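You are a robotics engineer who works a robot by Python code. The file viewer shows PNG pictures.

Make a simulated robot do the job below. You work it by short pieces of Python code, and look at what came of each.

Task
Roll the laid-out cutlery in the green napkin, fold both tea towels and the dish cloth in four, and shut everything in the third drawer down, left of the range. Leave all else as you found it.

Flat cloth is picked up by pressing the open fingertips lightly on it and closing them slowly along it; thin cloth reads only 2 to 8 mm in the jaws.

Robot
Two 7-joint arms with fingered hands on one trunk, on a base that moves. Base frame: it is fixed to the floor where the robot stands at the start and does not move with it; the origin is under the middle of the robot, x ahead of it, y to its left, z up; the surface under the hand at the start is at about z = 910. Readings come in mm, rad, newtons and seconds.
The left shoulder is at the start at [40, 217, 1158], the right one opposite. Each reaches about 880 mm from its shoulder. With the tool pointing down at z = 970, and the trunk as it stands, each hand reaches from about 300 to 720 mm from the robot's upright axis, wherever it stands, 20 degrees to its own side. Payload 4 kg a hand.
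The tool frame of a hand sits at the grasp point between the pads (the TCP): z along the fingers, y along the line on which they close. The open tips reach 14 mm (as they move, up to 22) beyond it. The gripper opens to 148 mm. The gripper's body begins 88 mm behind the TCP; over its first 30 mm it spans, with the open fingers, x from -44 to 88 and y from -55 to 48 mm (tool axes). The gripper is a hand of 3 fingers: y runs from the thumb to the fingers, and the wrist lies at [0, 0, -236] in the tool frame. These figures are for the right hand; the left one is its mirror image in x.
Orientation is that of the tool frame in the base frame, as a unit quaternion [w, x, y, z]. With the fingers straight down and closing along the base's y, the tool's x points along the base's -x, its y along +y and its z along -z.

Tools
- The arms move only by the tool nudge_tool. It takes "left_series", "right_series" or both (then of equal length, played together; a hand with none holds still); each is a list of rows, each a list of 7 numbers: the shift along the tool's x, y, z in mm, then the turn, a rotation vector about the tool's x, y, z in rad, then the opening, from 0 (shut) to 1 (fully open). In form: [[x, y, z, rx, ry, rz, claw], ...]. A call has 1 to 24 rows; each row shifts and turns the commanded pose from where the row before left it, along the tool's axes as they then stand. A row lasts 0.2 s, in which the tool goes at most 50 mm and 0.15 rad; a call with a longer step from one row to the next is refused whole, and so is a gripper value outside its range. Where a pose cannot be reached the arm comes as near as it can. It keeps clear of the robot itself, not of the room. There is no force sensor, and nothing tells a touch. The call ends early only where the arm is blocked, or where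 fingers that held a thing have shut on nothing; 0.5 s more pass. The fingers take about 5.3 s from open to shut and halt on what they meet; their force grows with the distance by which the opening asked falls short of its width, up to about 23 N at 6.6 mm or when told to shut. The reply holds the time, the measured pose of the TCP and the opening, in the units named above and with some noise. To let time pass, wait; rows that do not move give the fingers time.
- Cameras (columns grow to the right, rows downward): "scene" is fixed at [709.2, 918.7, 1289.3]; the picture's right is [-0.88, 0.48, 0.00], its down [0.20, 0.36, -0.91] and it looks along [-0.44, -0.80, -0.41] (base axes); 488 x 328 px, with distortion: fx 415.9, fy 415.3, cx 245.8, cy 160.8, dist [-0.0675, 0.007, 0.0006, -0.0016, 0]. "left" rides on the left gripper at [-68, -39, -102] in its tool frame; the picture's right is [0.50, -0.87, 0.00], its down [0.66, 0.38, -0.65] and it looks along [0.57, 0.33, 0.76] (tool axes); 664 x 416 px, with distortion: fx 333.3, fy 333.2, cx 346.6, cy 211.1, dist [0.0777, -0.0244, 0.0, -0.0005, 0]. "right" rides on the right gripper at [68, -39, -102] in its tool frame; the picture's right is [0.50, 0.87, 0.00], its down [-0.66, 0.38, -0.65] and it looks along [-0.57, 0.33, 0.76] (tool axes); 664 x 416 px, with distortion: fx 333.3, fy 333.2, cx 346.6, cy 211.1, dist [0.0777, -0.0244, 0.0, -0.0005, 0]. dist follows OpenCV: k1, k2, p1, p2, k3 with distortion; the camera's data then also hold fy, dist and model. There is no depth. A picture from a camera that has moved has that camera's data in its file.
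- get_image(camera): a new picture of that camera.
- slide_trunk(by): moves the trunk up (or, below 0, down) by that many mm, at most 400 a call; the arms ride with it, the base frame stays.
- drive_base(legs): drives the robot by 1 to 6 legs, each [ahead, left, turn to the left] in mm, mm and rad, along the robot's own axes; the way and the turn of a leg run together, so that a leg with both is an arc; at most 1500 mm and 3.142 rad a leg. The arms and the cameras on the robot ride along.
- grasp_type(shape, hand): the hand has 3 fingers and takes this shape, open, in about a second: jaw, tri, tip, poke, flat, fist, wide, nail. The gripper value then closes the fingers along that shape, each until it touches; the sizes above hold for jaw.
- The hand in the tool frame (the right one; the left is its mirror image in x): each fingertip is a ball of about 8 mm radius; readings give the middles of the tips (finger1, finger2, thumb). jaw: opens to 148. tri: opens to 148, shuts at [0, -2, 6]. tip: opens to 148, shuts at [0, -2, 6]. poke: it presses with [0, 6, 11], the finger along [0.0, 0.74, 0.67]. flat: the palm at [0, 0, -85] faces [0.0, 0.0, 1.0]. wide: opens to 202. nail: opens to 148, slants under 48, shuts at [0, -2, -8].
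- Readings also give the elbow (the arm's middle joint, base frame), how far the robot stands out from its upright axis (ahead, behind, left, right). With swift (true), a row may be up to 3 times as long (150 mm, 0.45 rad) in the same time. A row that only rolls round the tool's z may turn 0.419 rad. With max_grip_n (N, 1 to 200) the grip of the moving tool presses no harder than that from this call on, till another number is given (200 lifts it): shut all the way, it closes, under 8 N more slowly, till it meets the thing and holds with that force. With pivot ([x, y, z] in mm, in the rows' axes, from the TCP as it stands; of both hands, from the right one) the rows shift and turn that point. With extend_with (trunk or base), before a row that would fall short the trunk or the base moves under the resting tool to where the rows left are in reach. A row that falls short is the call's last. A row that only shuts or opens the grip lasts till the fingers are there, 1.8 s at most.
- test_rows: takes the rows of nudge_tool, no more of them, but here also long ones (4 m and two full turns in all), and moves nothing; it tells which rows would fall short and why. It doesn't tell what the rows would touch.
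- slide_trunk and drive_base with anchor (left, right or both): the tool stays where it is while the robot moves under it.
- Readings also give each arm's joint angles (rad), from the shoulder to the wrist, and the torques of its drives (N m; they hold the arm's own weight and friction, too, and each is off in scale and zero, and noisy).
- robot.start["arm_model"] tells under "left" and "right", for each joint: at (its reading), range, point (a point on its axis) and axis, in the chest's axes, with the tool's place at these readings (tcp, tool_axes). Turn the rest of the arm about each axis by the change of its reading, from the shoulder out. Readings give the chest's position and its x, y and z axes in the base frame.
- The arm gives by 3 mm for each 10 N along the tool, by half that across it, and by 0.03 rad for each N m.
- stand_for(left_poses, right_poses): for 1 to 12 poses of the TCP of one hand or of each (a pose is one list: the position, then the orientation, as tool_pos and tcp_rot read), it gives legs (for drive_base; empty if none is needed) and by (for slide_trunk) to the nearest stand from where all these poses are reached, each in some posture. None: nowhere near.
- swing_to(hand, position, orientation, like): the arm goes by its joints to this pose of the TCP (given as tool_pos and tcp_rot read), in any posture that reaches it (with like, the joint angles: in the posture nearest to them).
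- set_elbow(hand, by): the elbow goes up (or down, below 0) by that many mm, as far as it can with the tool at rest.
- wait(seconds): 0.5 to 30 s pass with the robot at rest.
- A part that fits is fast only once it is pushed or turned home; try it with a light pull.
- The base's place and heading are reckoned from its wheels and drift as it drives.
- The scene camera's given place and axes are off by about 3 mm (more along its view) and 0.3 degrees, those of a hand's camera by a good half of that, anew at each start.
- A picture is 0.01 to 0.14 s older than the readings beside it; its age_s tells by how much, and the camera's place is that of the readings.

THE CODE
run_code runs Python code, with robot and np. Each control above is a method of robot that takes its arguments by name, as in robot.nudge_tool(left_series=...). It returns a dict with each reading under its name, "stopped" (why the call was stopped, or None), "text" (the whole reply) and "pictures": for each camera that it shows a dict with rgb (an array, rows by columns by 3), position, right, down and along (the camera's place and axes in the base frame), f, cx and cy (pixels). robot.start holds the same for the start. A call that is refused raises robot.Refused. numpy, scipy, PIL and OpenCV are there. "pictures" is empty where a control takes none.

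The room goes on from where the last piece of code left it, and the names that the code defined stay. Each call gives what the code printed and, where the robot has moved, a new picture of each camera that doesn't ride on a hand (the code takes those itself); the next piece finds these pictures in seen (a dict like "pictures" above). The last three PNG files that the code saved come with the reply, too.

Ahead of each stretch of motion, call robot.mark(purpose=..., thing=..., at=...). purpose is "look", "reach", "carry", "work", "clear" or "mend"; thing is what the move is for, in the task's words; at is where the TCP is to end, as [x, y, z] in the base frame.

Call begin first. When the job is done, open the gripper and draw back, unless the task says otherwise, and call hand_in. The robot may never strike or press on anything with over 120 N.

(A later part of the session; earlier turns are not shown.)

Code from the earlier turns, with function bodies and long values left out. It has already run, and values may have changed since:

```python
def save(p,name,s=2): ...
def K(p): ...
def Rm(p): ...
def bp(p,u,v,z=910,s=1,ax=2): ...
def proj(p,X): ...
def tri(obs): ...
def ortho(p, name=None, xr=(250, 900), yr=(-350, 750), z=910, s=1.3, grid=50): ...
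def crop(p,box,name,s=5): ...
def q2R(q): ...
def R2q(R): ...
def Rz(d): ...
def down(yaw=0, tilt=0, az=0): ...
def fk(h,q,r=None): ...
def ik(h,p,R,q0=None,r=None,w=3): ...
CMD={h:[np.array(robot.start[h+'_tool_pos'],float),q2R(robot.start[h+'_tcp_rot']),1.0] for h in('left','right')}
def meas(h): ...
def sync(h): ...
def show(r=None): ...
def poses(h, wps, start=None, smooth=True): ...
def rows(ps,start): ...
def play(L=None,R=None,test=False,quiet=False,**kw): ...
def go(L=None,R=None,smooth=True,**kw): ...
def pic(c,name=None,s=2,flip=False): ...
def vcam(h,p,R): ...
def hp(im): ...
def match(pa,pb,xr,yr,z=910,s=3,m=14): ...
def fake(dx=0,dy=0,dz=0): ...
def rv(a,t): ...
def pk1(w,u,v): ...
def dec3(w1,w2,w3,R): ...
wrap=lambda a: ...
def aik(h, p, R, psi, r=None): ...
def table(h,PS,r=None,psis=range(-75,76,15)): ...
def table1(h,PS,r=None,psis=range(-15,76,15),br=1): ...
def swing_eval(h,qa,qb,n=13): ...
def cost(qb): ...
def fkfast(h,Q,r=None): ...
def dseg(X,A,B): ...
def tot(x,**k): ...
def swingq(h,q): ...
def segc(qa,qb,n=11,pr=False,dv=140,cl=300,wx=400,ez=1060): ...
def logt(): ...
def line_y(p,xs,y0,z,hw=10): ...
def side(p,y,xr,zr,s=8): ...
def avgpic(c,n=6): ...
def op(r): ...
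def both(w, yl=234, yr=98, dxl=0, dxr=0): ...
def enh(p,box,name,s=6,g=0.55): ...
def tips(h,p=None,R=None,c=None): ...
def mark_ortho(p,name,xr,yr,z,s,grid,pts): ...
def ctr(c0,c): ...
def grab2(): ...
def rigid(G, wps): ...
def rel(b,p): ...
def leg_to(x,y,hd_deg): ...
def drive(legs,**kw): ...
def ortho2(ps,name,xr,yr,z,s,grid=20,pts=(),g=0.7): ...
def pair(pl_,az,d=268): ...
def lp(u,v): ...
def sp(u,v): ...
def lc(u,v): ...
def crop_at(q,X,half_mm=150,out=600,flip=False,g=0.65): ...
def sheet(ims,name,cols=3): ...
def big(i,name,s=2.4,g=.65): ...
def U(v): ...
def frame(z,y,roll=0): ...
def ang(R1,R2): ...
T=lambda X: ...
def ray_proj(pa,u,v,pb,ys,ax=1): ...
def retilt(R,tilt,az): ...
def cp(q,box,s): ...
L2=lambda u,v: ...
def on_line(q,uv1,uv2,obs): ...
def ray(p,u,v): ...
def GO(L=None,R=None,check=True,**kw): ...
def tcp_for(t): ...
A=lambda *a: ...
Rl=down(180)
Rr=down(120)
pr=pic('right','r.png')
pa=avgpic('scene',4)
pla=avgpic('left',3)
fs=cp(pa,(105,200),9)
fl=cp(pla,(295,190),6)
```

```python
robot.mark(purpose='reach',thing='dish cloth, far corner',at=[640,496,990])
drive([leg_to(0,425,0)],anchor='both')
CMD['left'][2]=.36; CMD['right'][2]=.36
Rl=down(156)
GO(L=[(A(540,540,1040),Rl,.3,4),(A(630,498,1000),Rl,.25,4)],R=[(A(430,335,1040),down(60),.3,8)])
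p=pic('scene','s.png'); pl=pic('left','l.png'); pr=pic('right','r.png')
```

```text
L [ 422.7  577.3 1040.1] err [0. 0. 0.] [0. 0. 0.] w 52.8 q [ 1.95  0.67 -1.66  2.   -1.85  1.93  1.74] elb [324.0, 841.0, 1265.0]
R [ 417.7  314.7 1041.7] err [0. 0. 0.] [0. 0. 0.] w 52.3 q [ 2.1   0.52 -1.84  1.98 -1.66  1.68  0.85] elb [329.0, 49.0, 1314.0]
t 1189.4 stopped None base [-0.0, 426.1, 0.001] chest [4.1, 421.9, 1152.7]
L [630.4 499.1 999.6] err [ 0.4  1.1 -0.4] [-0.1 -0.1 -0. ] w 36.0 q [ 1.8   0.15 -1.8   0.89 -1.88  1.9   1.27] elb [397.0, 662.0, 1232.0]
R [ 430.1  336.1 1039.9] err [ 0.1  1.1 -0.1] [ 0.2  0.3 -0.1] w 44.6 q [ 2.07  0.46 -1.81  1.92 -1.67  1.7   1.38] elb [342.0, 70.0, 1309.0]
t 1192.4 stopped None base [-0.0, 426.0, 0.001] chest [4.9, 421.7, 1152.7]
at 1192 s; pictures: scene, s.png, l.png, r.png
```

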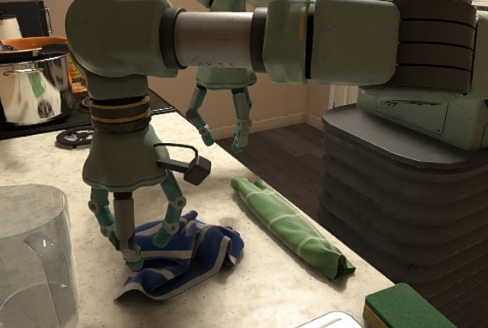

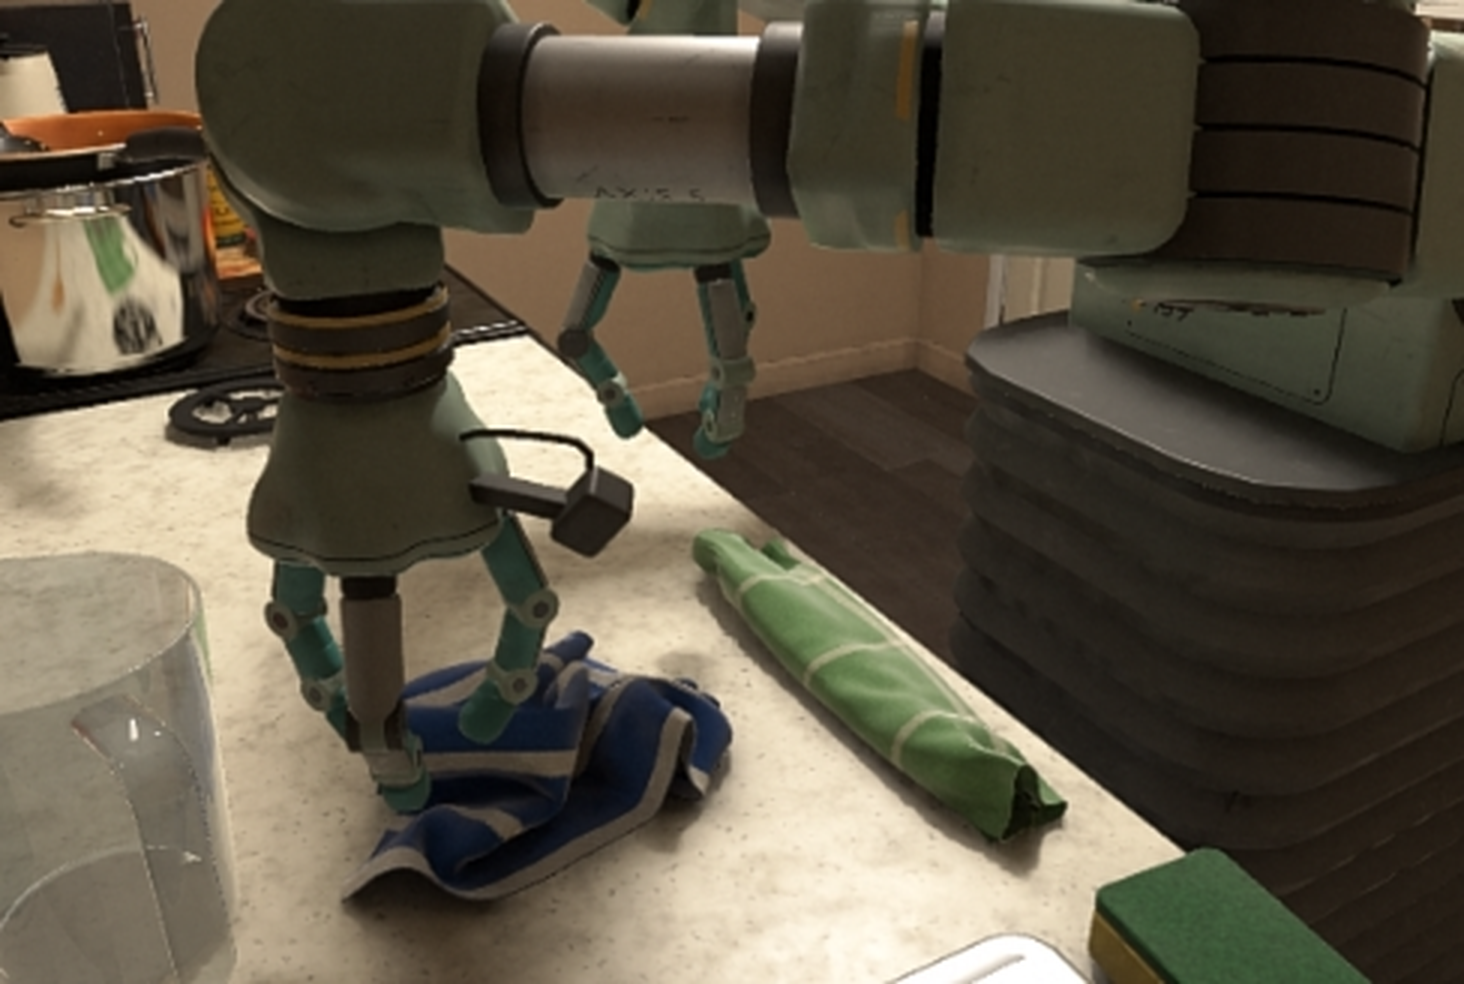

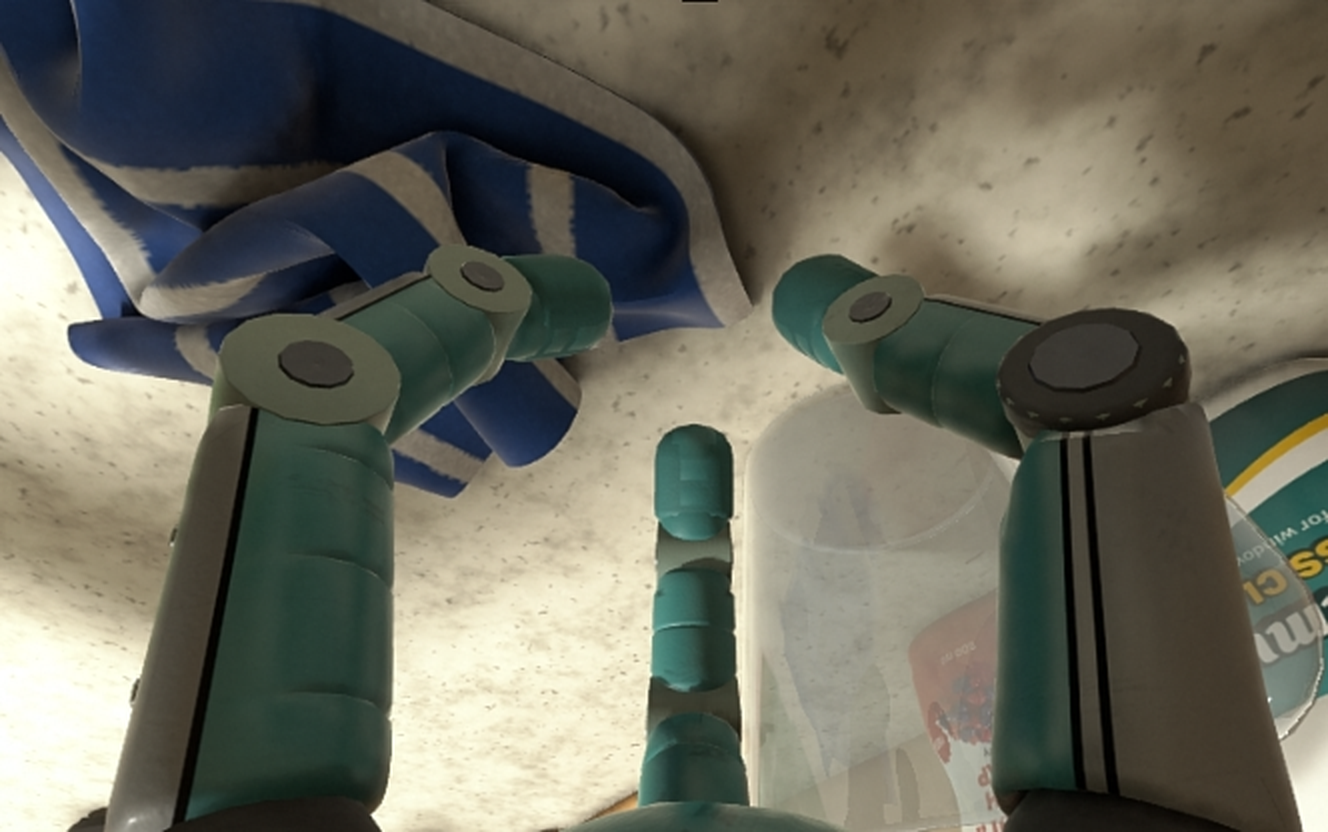

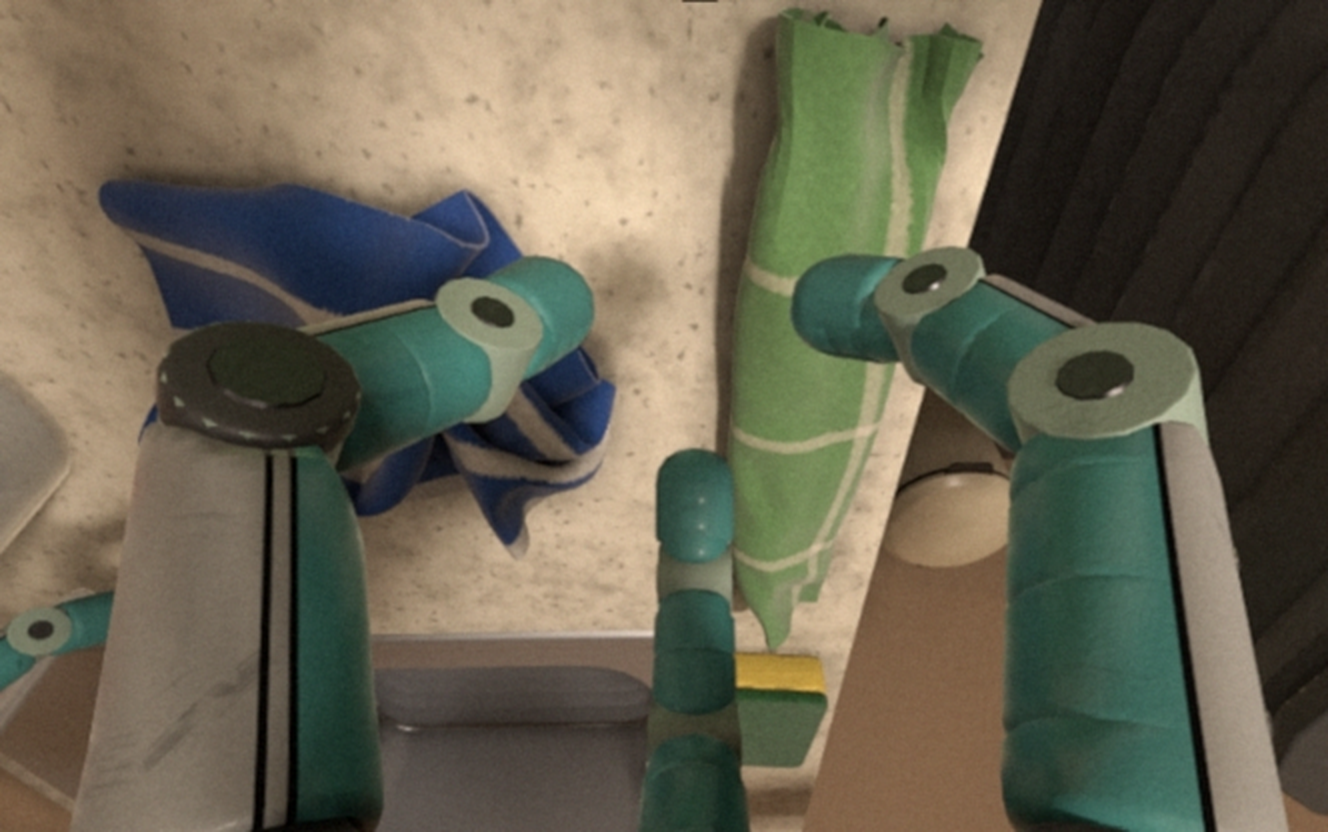

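```python
X,e=tri([fs(85,905),(pl,752,307,2)]); print('C1',X.round(1),e)
X,e=tri([fl(1280,512),(pl,752,307,2)]); print('C1 hand-hand',X.round(1),e)
for u,v in [(748,470),(775,420),(830,388)]: print('jug base',bp(pl,u,v,913,2).round(0))
T=tips('left',A(641,497,924),Rl,.25); print(T.round(0))
ortho2([pl],'o.png',(480,780),(380,600),922,4,pts=T)
```

```text
C1 [663.6 484.9 914.2] [3.4, 3.4]
C1 hand-hand [664.8 487.5 919.8] [2.7, 2.7]
jug base [714. 423. 913.]
jug base [705. 449. 913.]
jug base [711. 472. 913.]
[[657. 476. 918.]
 [615. 494. 918.]
 [652. 521. 918.]]
at 1192 s; pictures: o.png
```

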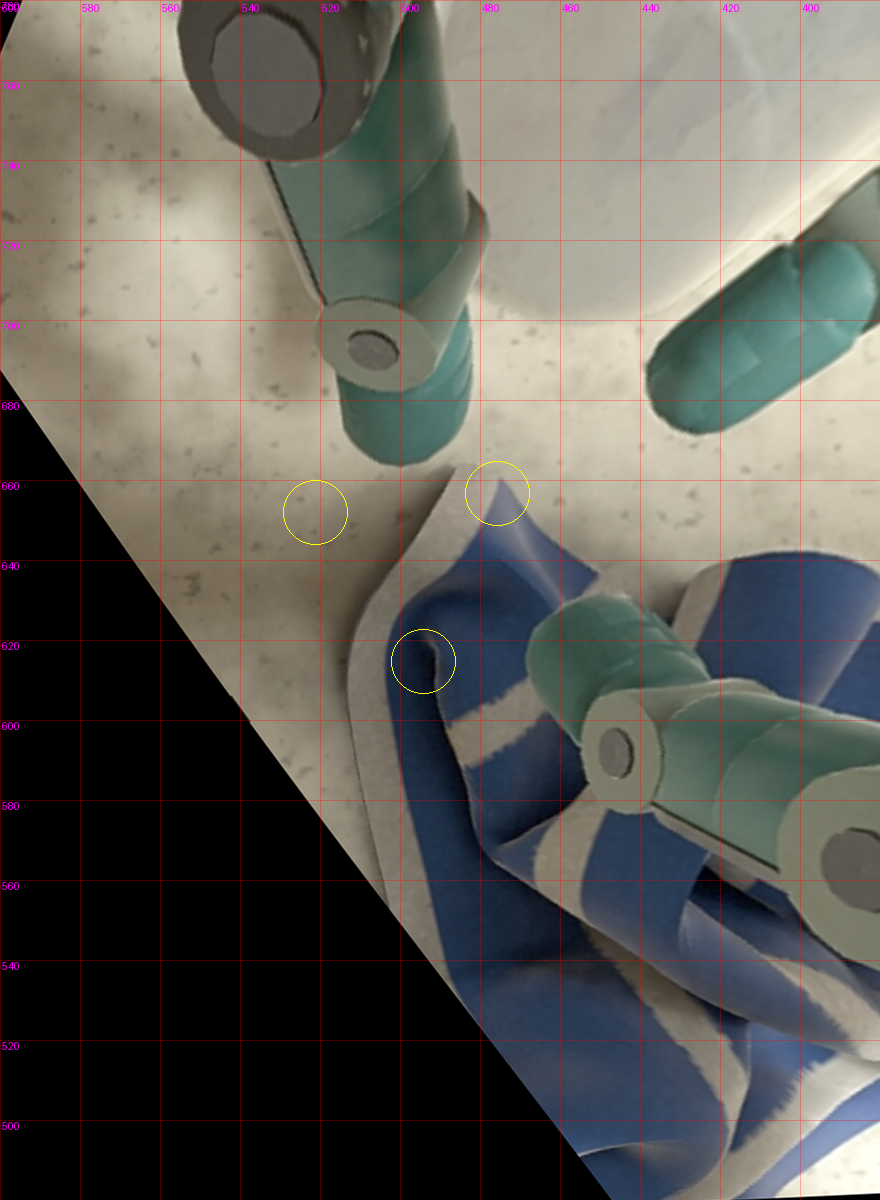

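```python
Rl=down(156,4,-10)
GO(L=[(A(640,488,955),Rl,.25,3),(A(641,487,925),Rl,.25,3)])
GO(L=[(None,None,.03,7),(None,None,0,1),(None,None,0,1)],max_grip_n=17,smooth=False)
p=pic('scene','s.png'); pl=pic('left','l.png')
```

```text
L [640.4 487.7 927. ] err [-0.6  0.7  2. ] [-0. -0. -0.] w 36.2 q [ 1.68  0.16 -1.77  0.97 -1.94  1.7   1.43] elb [403.0, 668.0, 1186.0]
R [ 429.4  335.8 1040.2] err [-0.6  0.8  0.2] [ 0.3  0.  -0.1] w 44.6 q [ 2.07  0.46 -1.82  1.91 -1.67  1.7   1.38] elb [342.0, 70.0, 1309.0]
t 1194.1 stopped None base [-0.0, 426.0, 0.001] chest [3.9, 421.3, 1152.7]
L [641.2 487.6 924.7] err [ 0.2  0.6 -0.3] [-0. -0. -0.] w 14.4 q [ 1.67  0.16 -1.77  0.97 -1.94  1.7   1.43] elb [403.0, 667.0, 1185.0]
R [ 430.1  335.9 1039.8] err [ 0.1  0.9 -0.2] [ 0.2  0.3 -0.1] w 44.6 q [ 2.07  0.46 -1.81  1.91 -1.67  1.7   1.38] elb [342.0, 70.0, 1309.0]
t 1196.8 stopped None base [-0.0, 426.0, 0.001] chest [5.0, 421.5, 1152.7]
at 1198 s; pictures: scene, s.png, l.png
```

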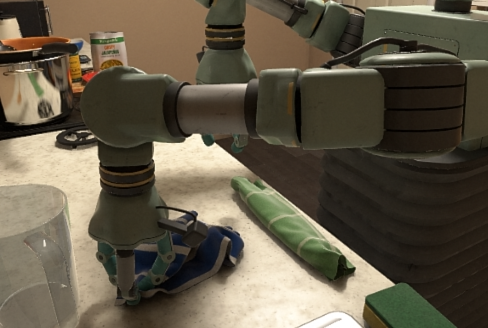

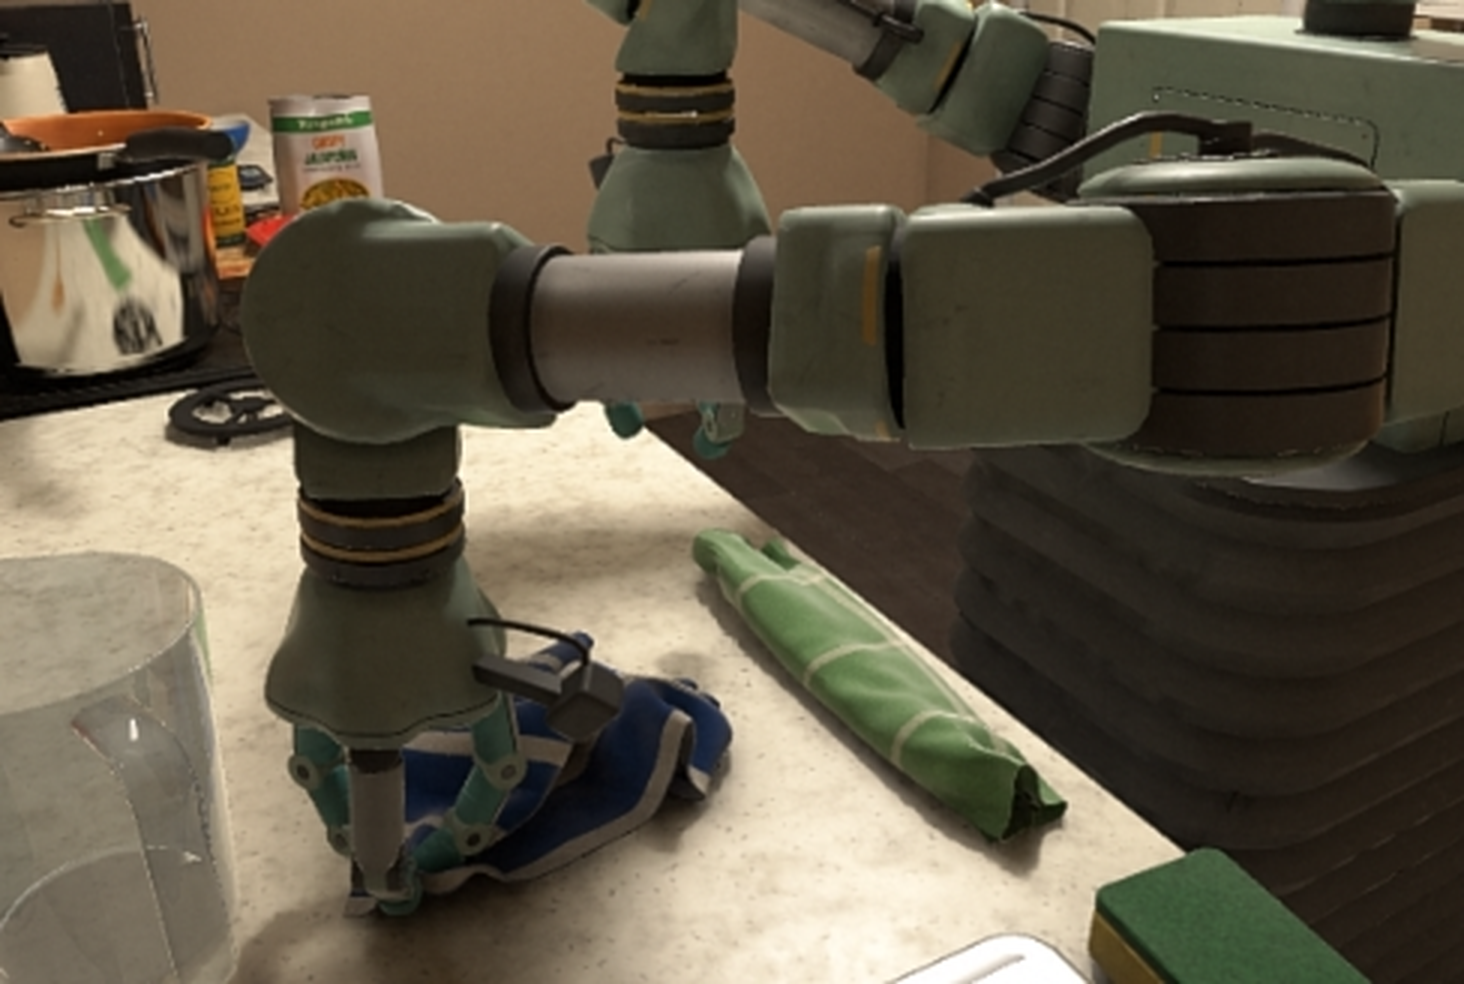

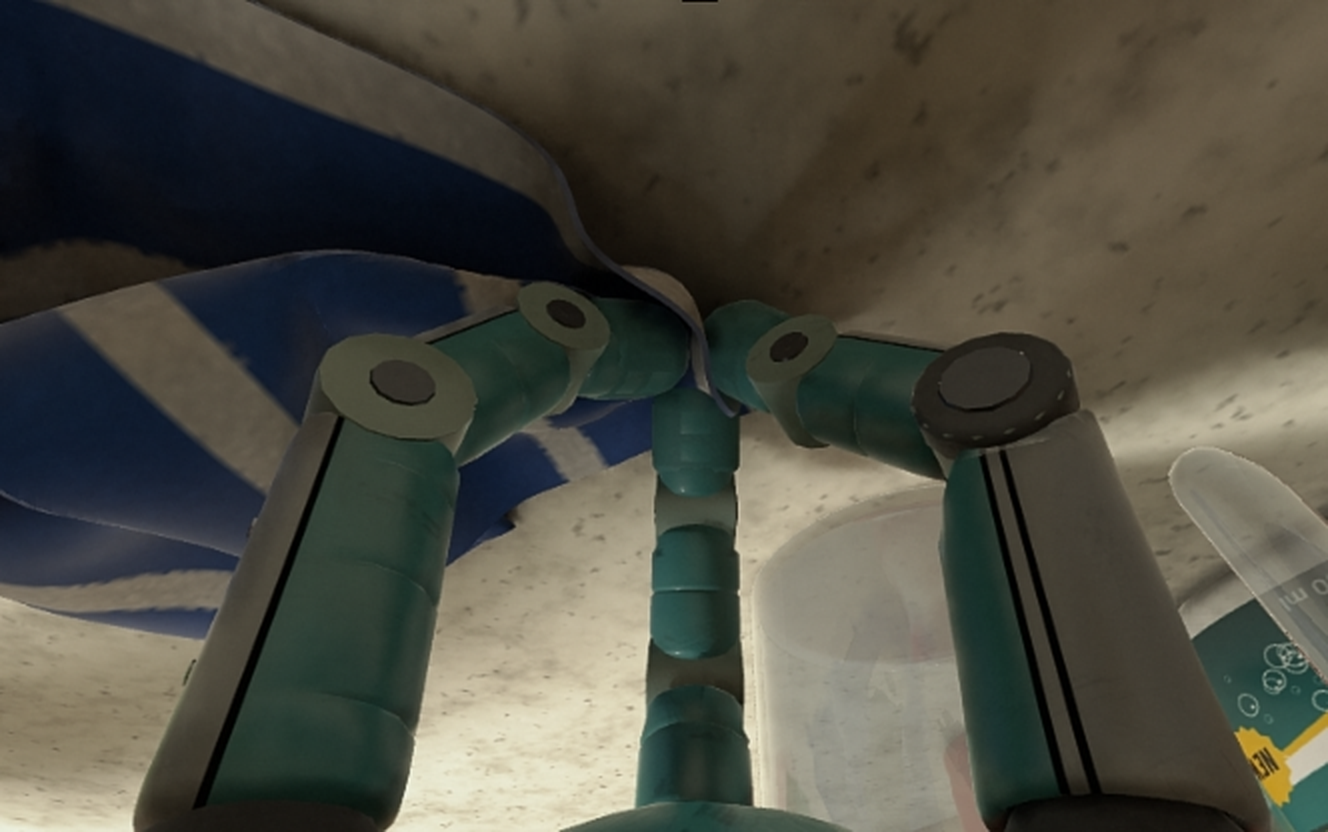

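```python
robot.mark(purpose='work',thing='dish cloth: spread it by its corners',at=[605,615,975])
GO(L=[(A(630,500,955),Rl,0,2),(A(612,560,975),down(140),0,3),(A(603,615,975),down(120),0,3)],R=[(A(470,410,1030),down(60),.28,8)],max_grip_n=18)
p=pic('scene','s.png'); pl=pic('left','l.png'); pr=pic('right','r.png')
```

```text
L [602.8 616.8 974.1] err [-0.2  1.8 -0.9] [-0.1  0.1  0.3] w 12.2 q [ 1.83  0.47 -1.87  1.24 -1.85  1.78  0.69] elb [369.0, 778.0, 1230.0]
R [ 469.9  412.1 1030.2] err [-0.1  2.1  0.2] [ 0.2  0.3 -0.1] w 42.7 q [ 2.    0.23 -1.81  1.64 -1.67  1.7   1.33] elb [370.0, 149.0, 1300.0]
t 1201.3 stopped None base [-0.0, 426.0, 0.001] chest [5.0, 422.8, 1152.7]
at 1201 s; pictures: scene, s.png, l.png, r.png
```

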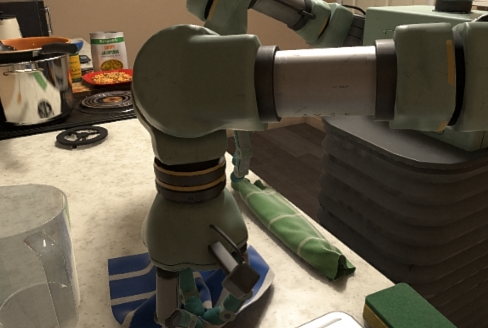

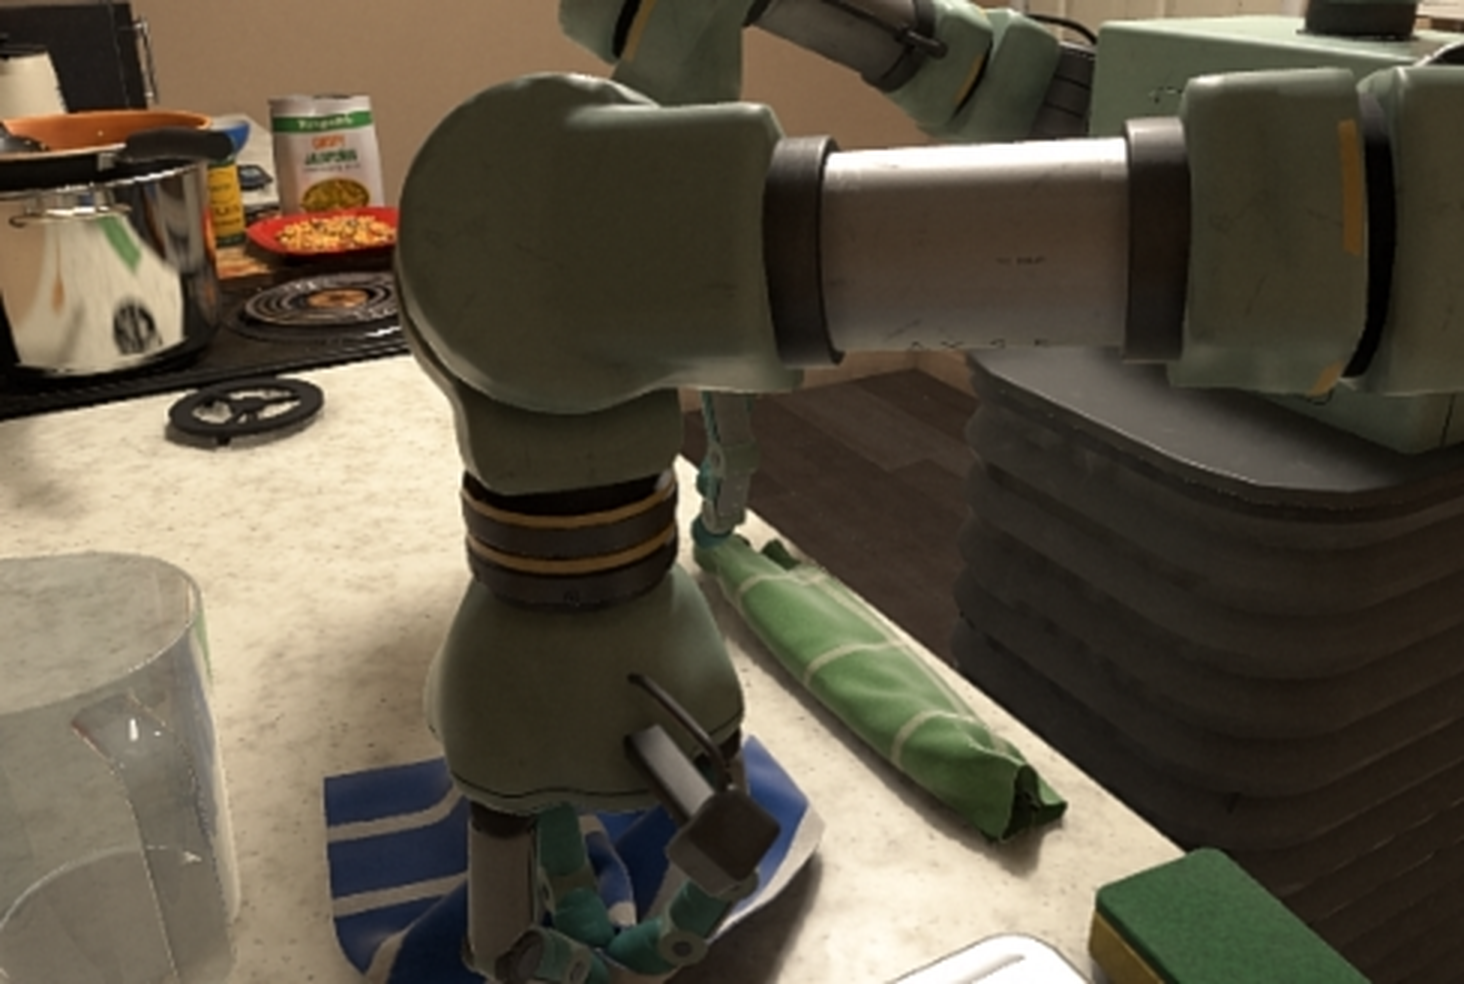

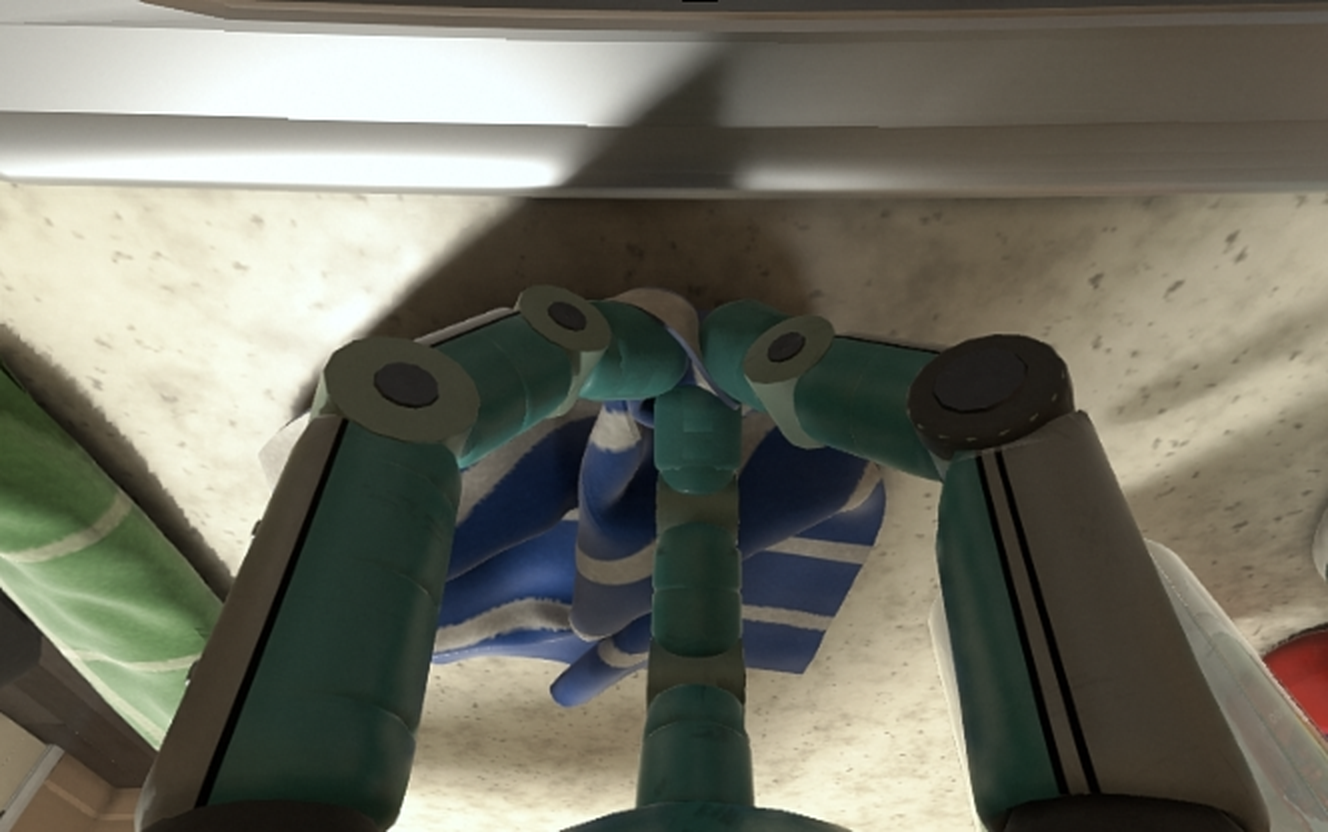

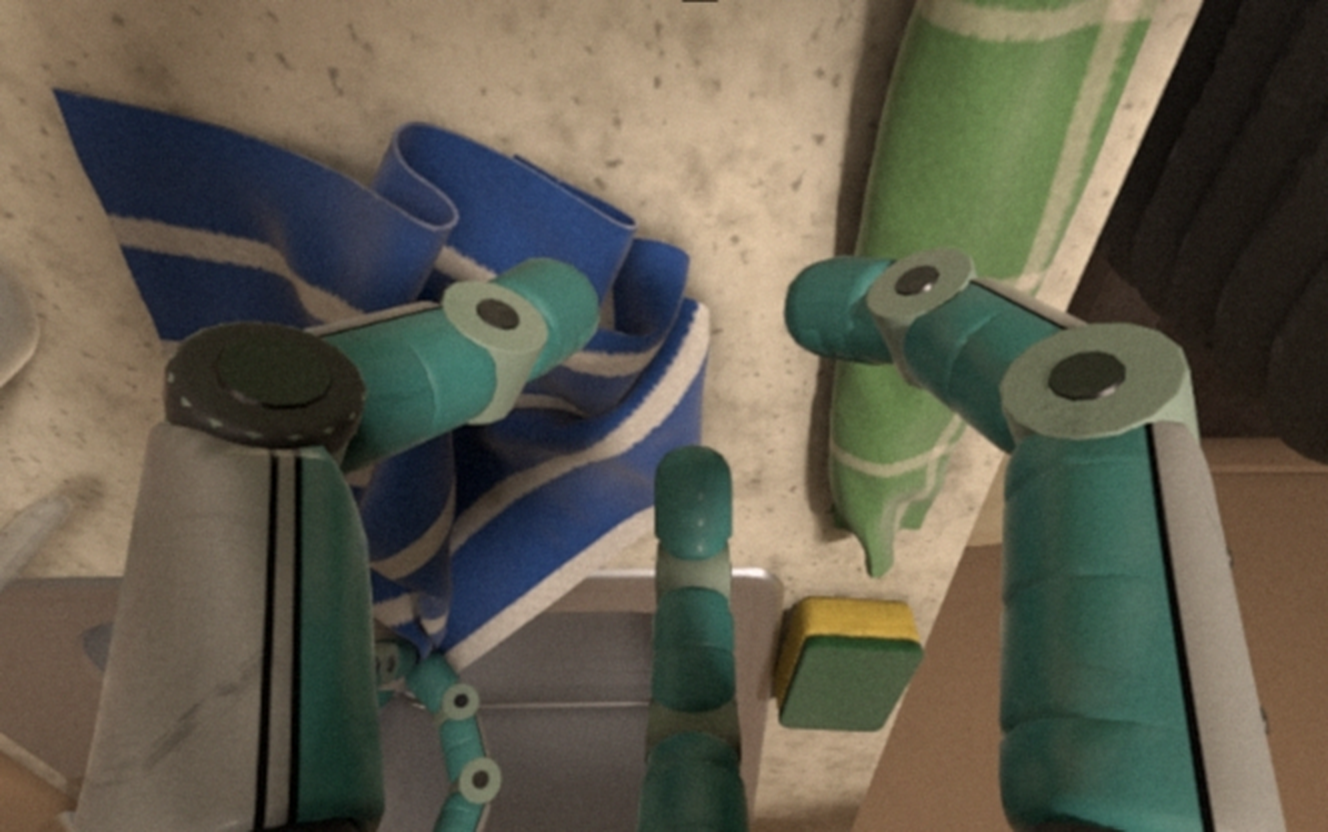

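```python
ortho2([pr,pl,p],'o.png',(400,720),(370,640),916,2.2)
print(tri([(pr,54,89,2),(pl,806,673,2)]), tri([(pr,54,89,2),(p,324,778,3)]))
print(tri([(p,823,828,3),(pl,260,455,2)]))
```

```text
(array([657.31, 395.41, 912.  ]), [0.5, 0.5]) (array([651.93, 395.9 , 913.53]), [3.0, 3.0])
(array([441.71, 519.04, 889.81]), [1.9, 1.9])
at 1201 s; pictures: o.png
```

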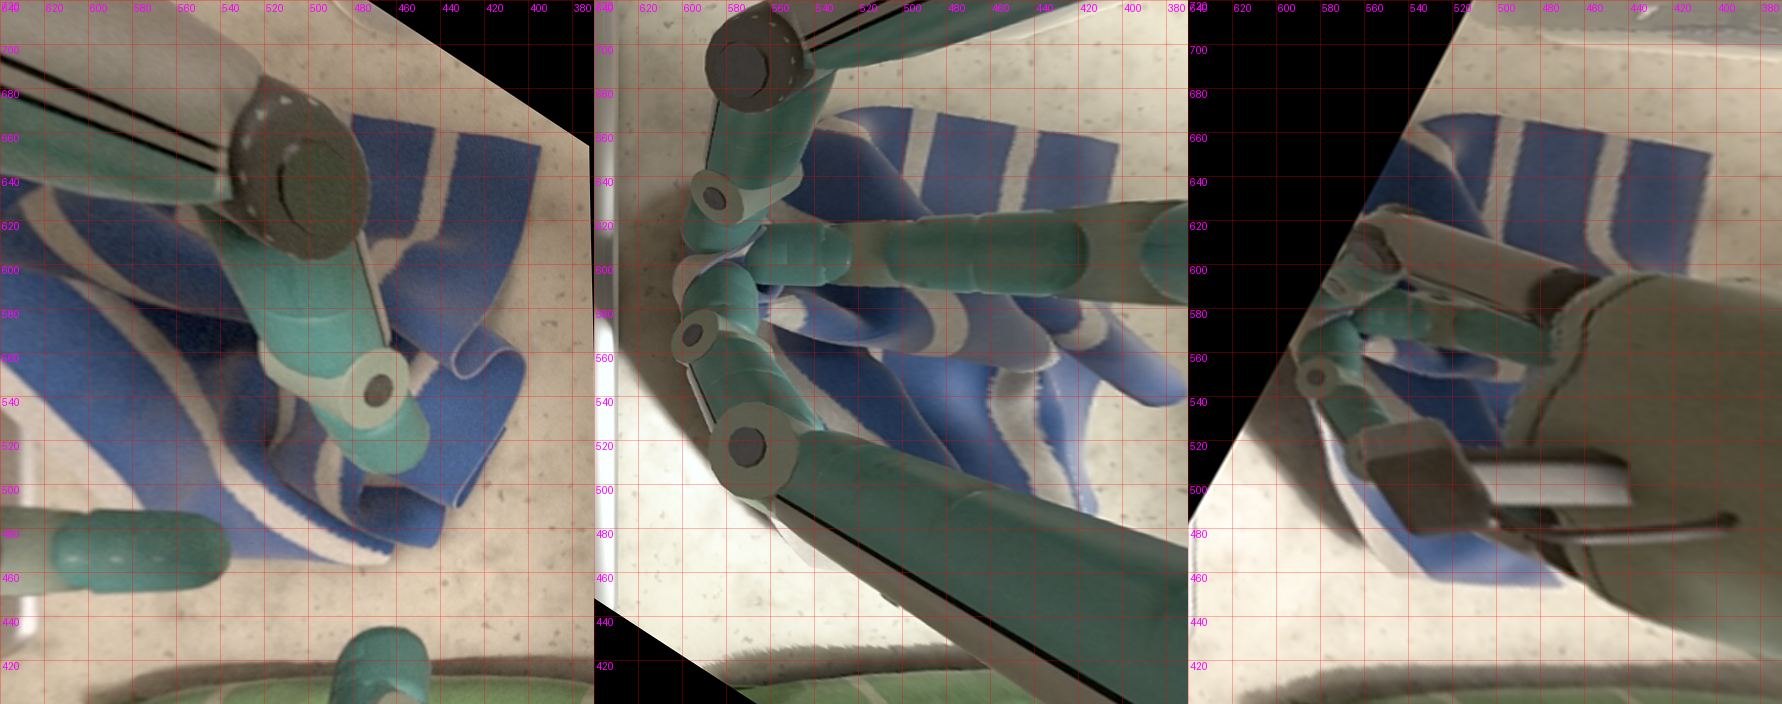

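```python
robot.mark(purpose='reach',thing='dish cloth, second corner',at=[635,425,923])
Rr=down(37,3,0)
c=A(657,396,0)+37*A(np.cos(np.radians(127)),np.sin(np.radians(127)),0)
GO(R=[(A(590,420,1005),Rr,.29,4),(A(c[0],c[1],960),Rr,.29,3)])
pr=pic('right','r.png')
ortho2([pr],'o.png',(560,720),(360,520),914,5,pts=tips('right'))
```

```text
L [602.9 617.1 974. ] err [-0.1  2.1 -1. ] [-0.1  0.1  0.3] w 12.2 q [ 1.83  0.47 -1.87  1.24 -1.85  1.78  0.7 ] elb [369.0, 778.0, 1231.0]
R [635.2 426.7 960.9] err [0.47 1.15 0.9 ] [-0.1  0.2 -0.1] w 42.7 q [ 1.78 -0.06 -1.95  0.76 -1.7   1.71  1.17] elb [396.0, 255.0, 1218.0]
t 1203.9 stopped None base [-0.0, 426.0, 0.001] chest [5.6, 423.1, 1152.7]
at 1204 s; pictures: scene, r.png, o.png
```

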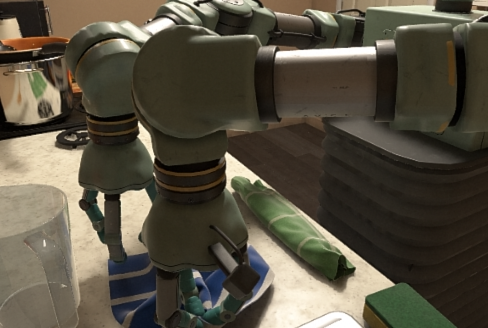

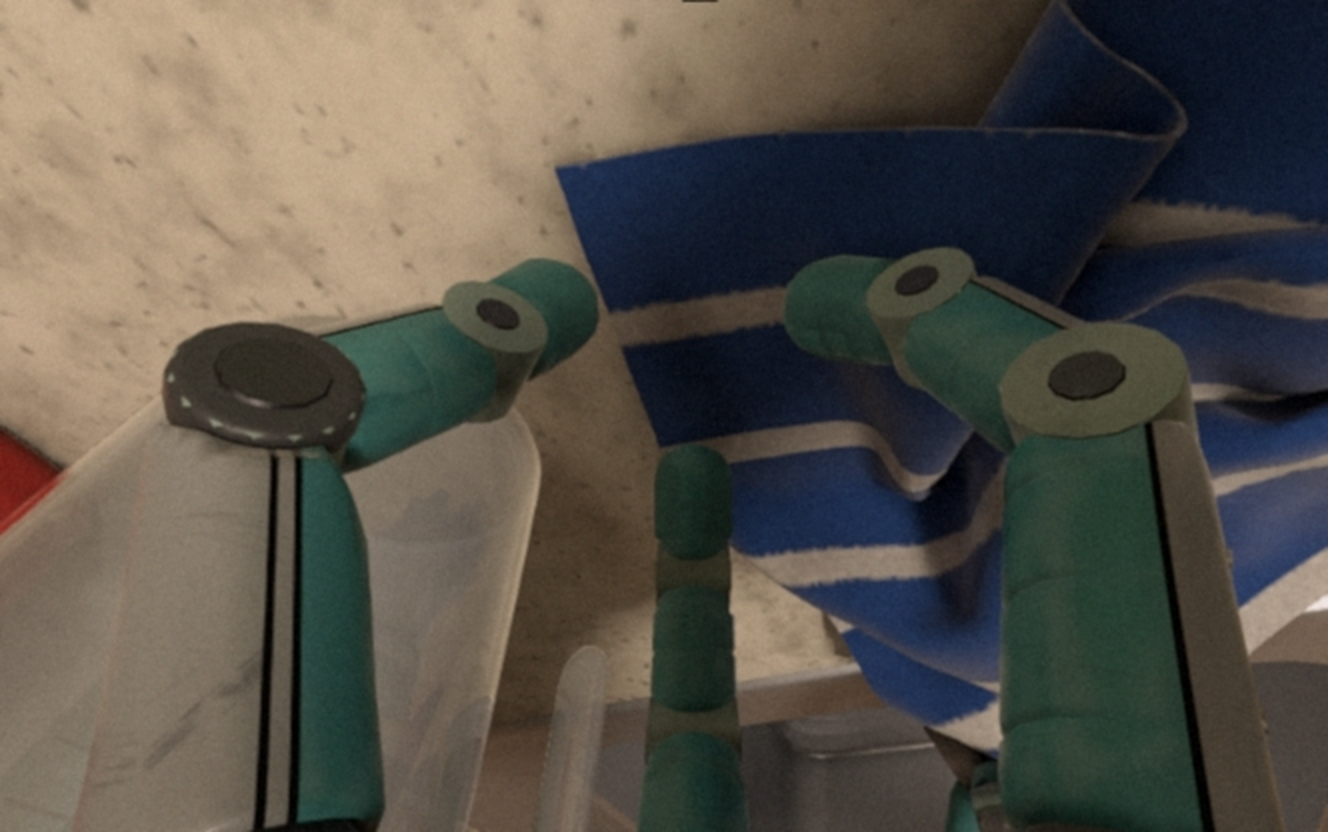

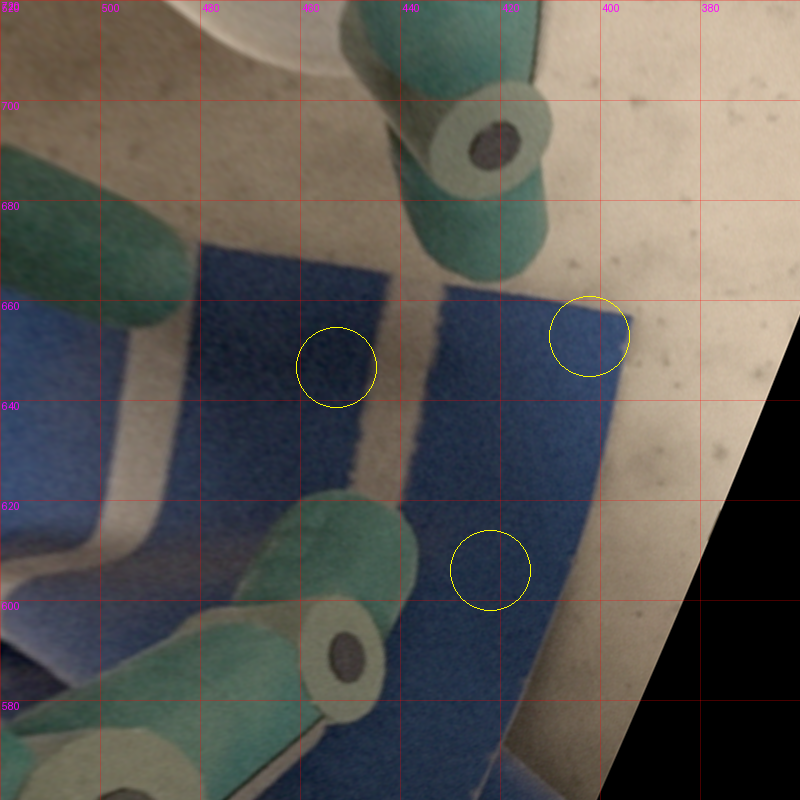

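```python
Rr=down(37)
GO(R=[(A(635,423,923),Rr,.29,4)])
GO(R=[(None,None,.03,9),(None,None,0,1),(None,None,0,1)],max_grip_n=17,smooth=False)
pr=pic('right','r.png')
```

```text
L [602.5 617.2 974.4] err [-0.5  2.2 -0.6] [-0.3  0.   0.3] w 12.2 q [ 1.83  0.47 -1.87  1.24 -1.85  1.78  0.7 ] elb [369.0, 778.0, 1231.0]
R [635.5 424.6 926.2] err [0.5 1.6 3.2] [-0.1 -0.1 -0. ] w 42.7 q [ 1.71 -0.1  -1.97  0.65 -1.69  1.72  1.09] elb [398.0, 268.0, 1191.0]
t 1205.2 stopped None base [-0.0, 426.0, 0.001] chest [4.9, 423.2, 1152.7]
L [602.8 617.  974. ] err [-0.2  2.  -1. ] [-0.1  0.1  0.3] w 12.2 q [ 1.83  0.47 -1.87  1.24 -1.85  1.78  0.7 ] elb [369.0, 778.0, 1231.0]
R [635.5 424.6 924.4] err [0.5 1.6 1.4] [-0.1 -0.1 -0. ] w 11.5 q [ 1.7  -0.1  -1.97  0.66 -1.7   1.72  1.1 ] elb [398.0, 267.0, 1190.0]
t 1209.4 stopped None base [-0.0, 426.0, 0.001] chest [5.4, 423.1, 1152.7]
at 1209 s; pictures: scene, r.png
```

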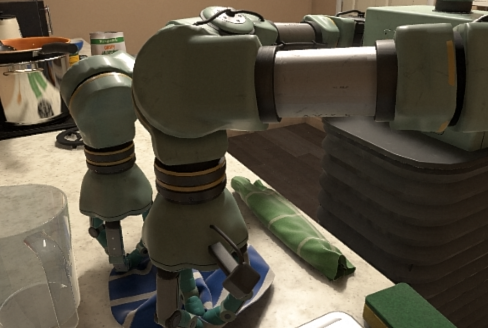

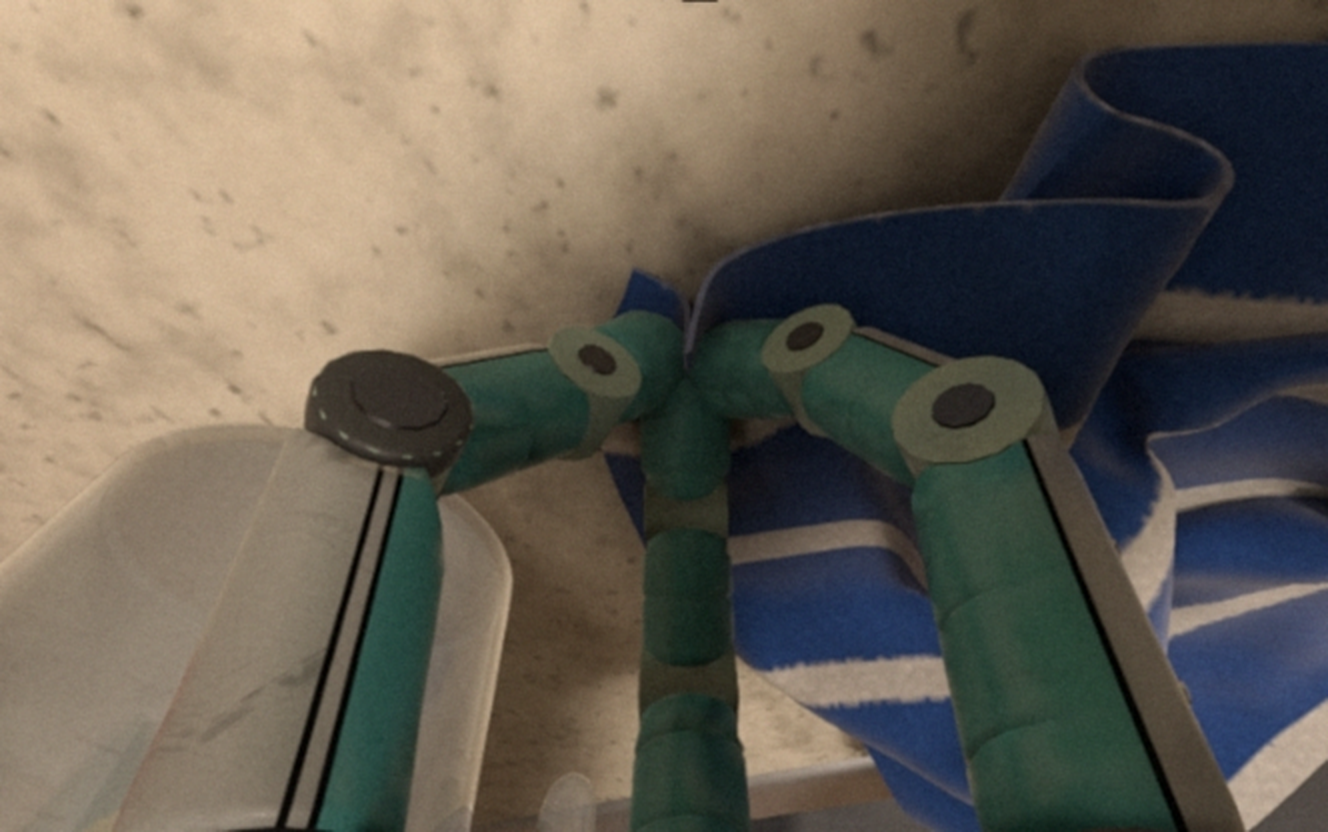

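```python
robot.mark(purpose='work',thing='dish cloth: lift and spread',at=[545,580,1195])
GO(L=[(A(595,608,1000),down(120),0,3),(A(570,590,1090),down(120,12,0),0,5),(A(545,580,1195),down(120,25,0),0,6)],
   R=[(A(615,400,975),down(42),0,3),(A(575,362,1085),down(50,12,0),0,5),(A(545,350,1195),down(55,25,0),0,6)],max_grip_n=20)
p=pic('scene','s.png'); pl=pic('left','l.png'); pr=pic('right','r.png')
```

```text
L [ 544.1  580.5 1194.4] err [-0.9  0.5 -0.6] [-0.   0.2  0.3] w 11.8 q [ 2.24  0.57 -1.72  1.68 -1.97  1.85  1.02] elb [295.0, 811.0, 1351.0]
R [ 543.9  350.3 1195.7] err [-1.1  0.3  0.7] [0.2 0.  0.1] w 10.3 q [ 2.31  0.35 -1.83  1.59 -1.81  1.7   1.27] elb [304.0, 105.0, 1386.0]
t 1213.6 stopped None base [-0.0, 426.0, 0.001] chest [4.3, 422.3, 1152.7]
at 1215 s; pictures: scene, s.png, l.png, r.png
```

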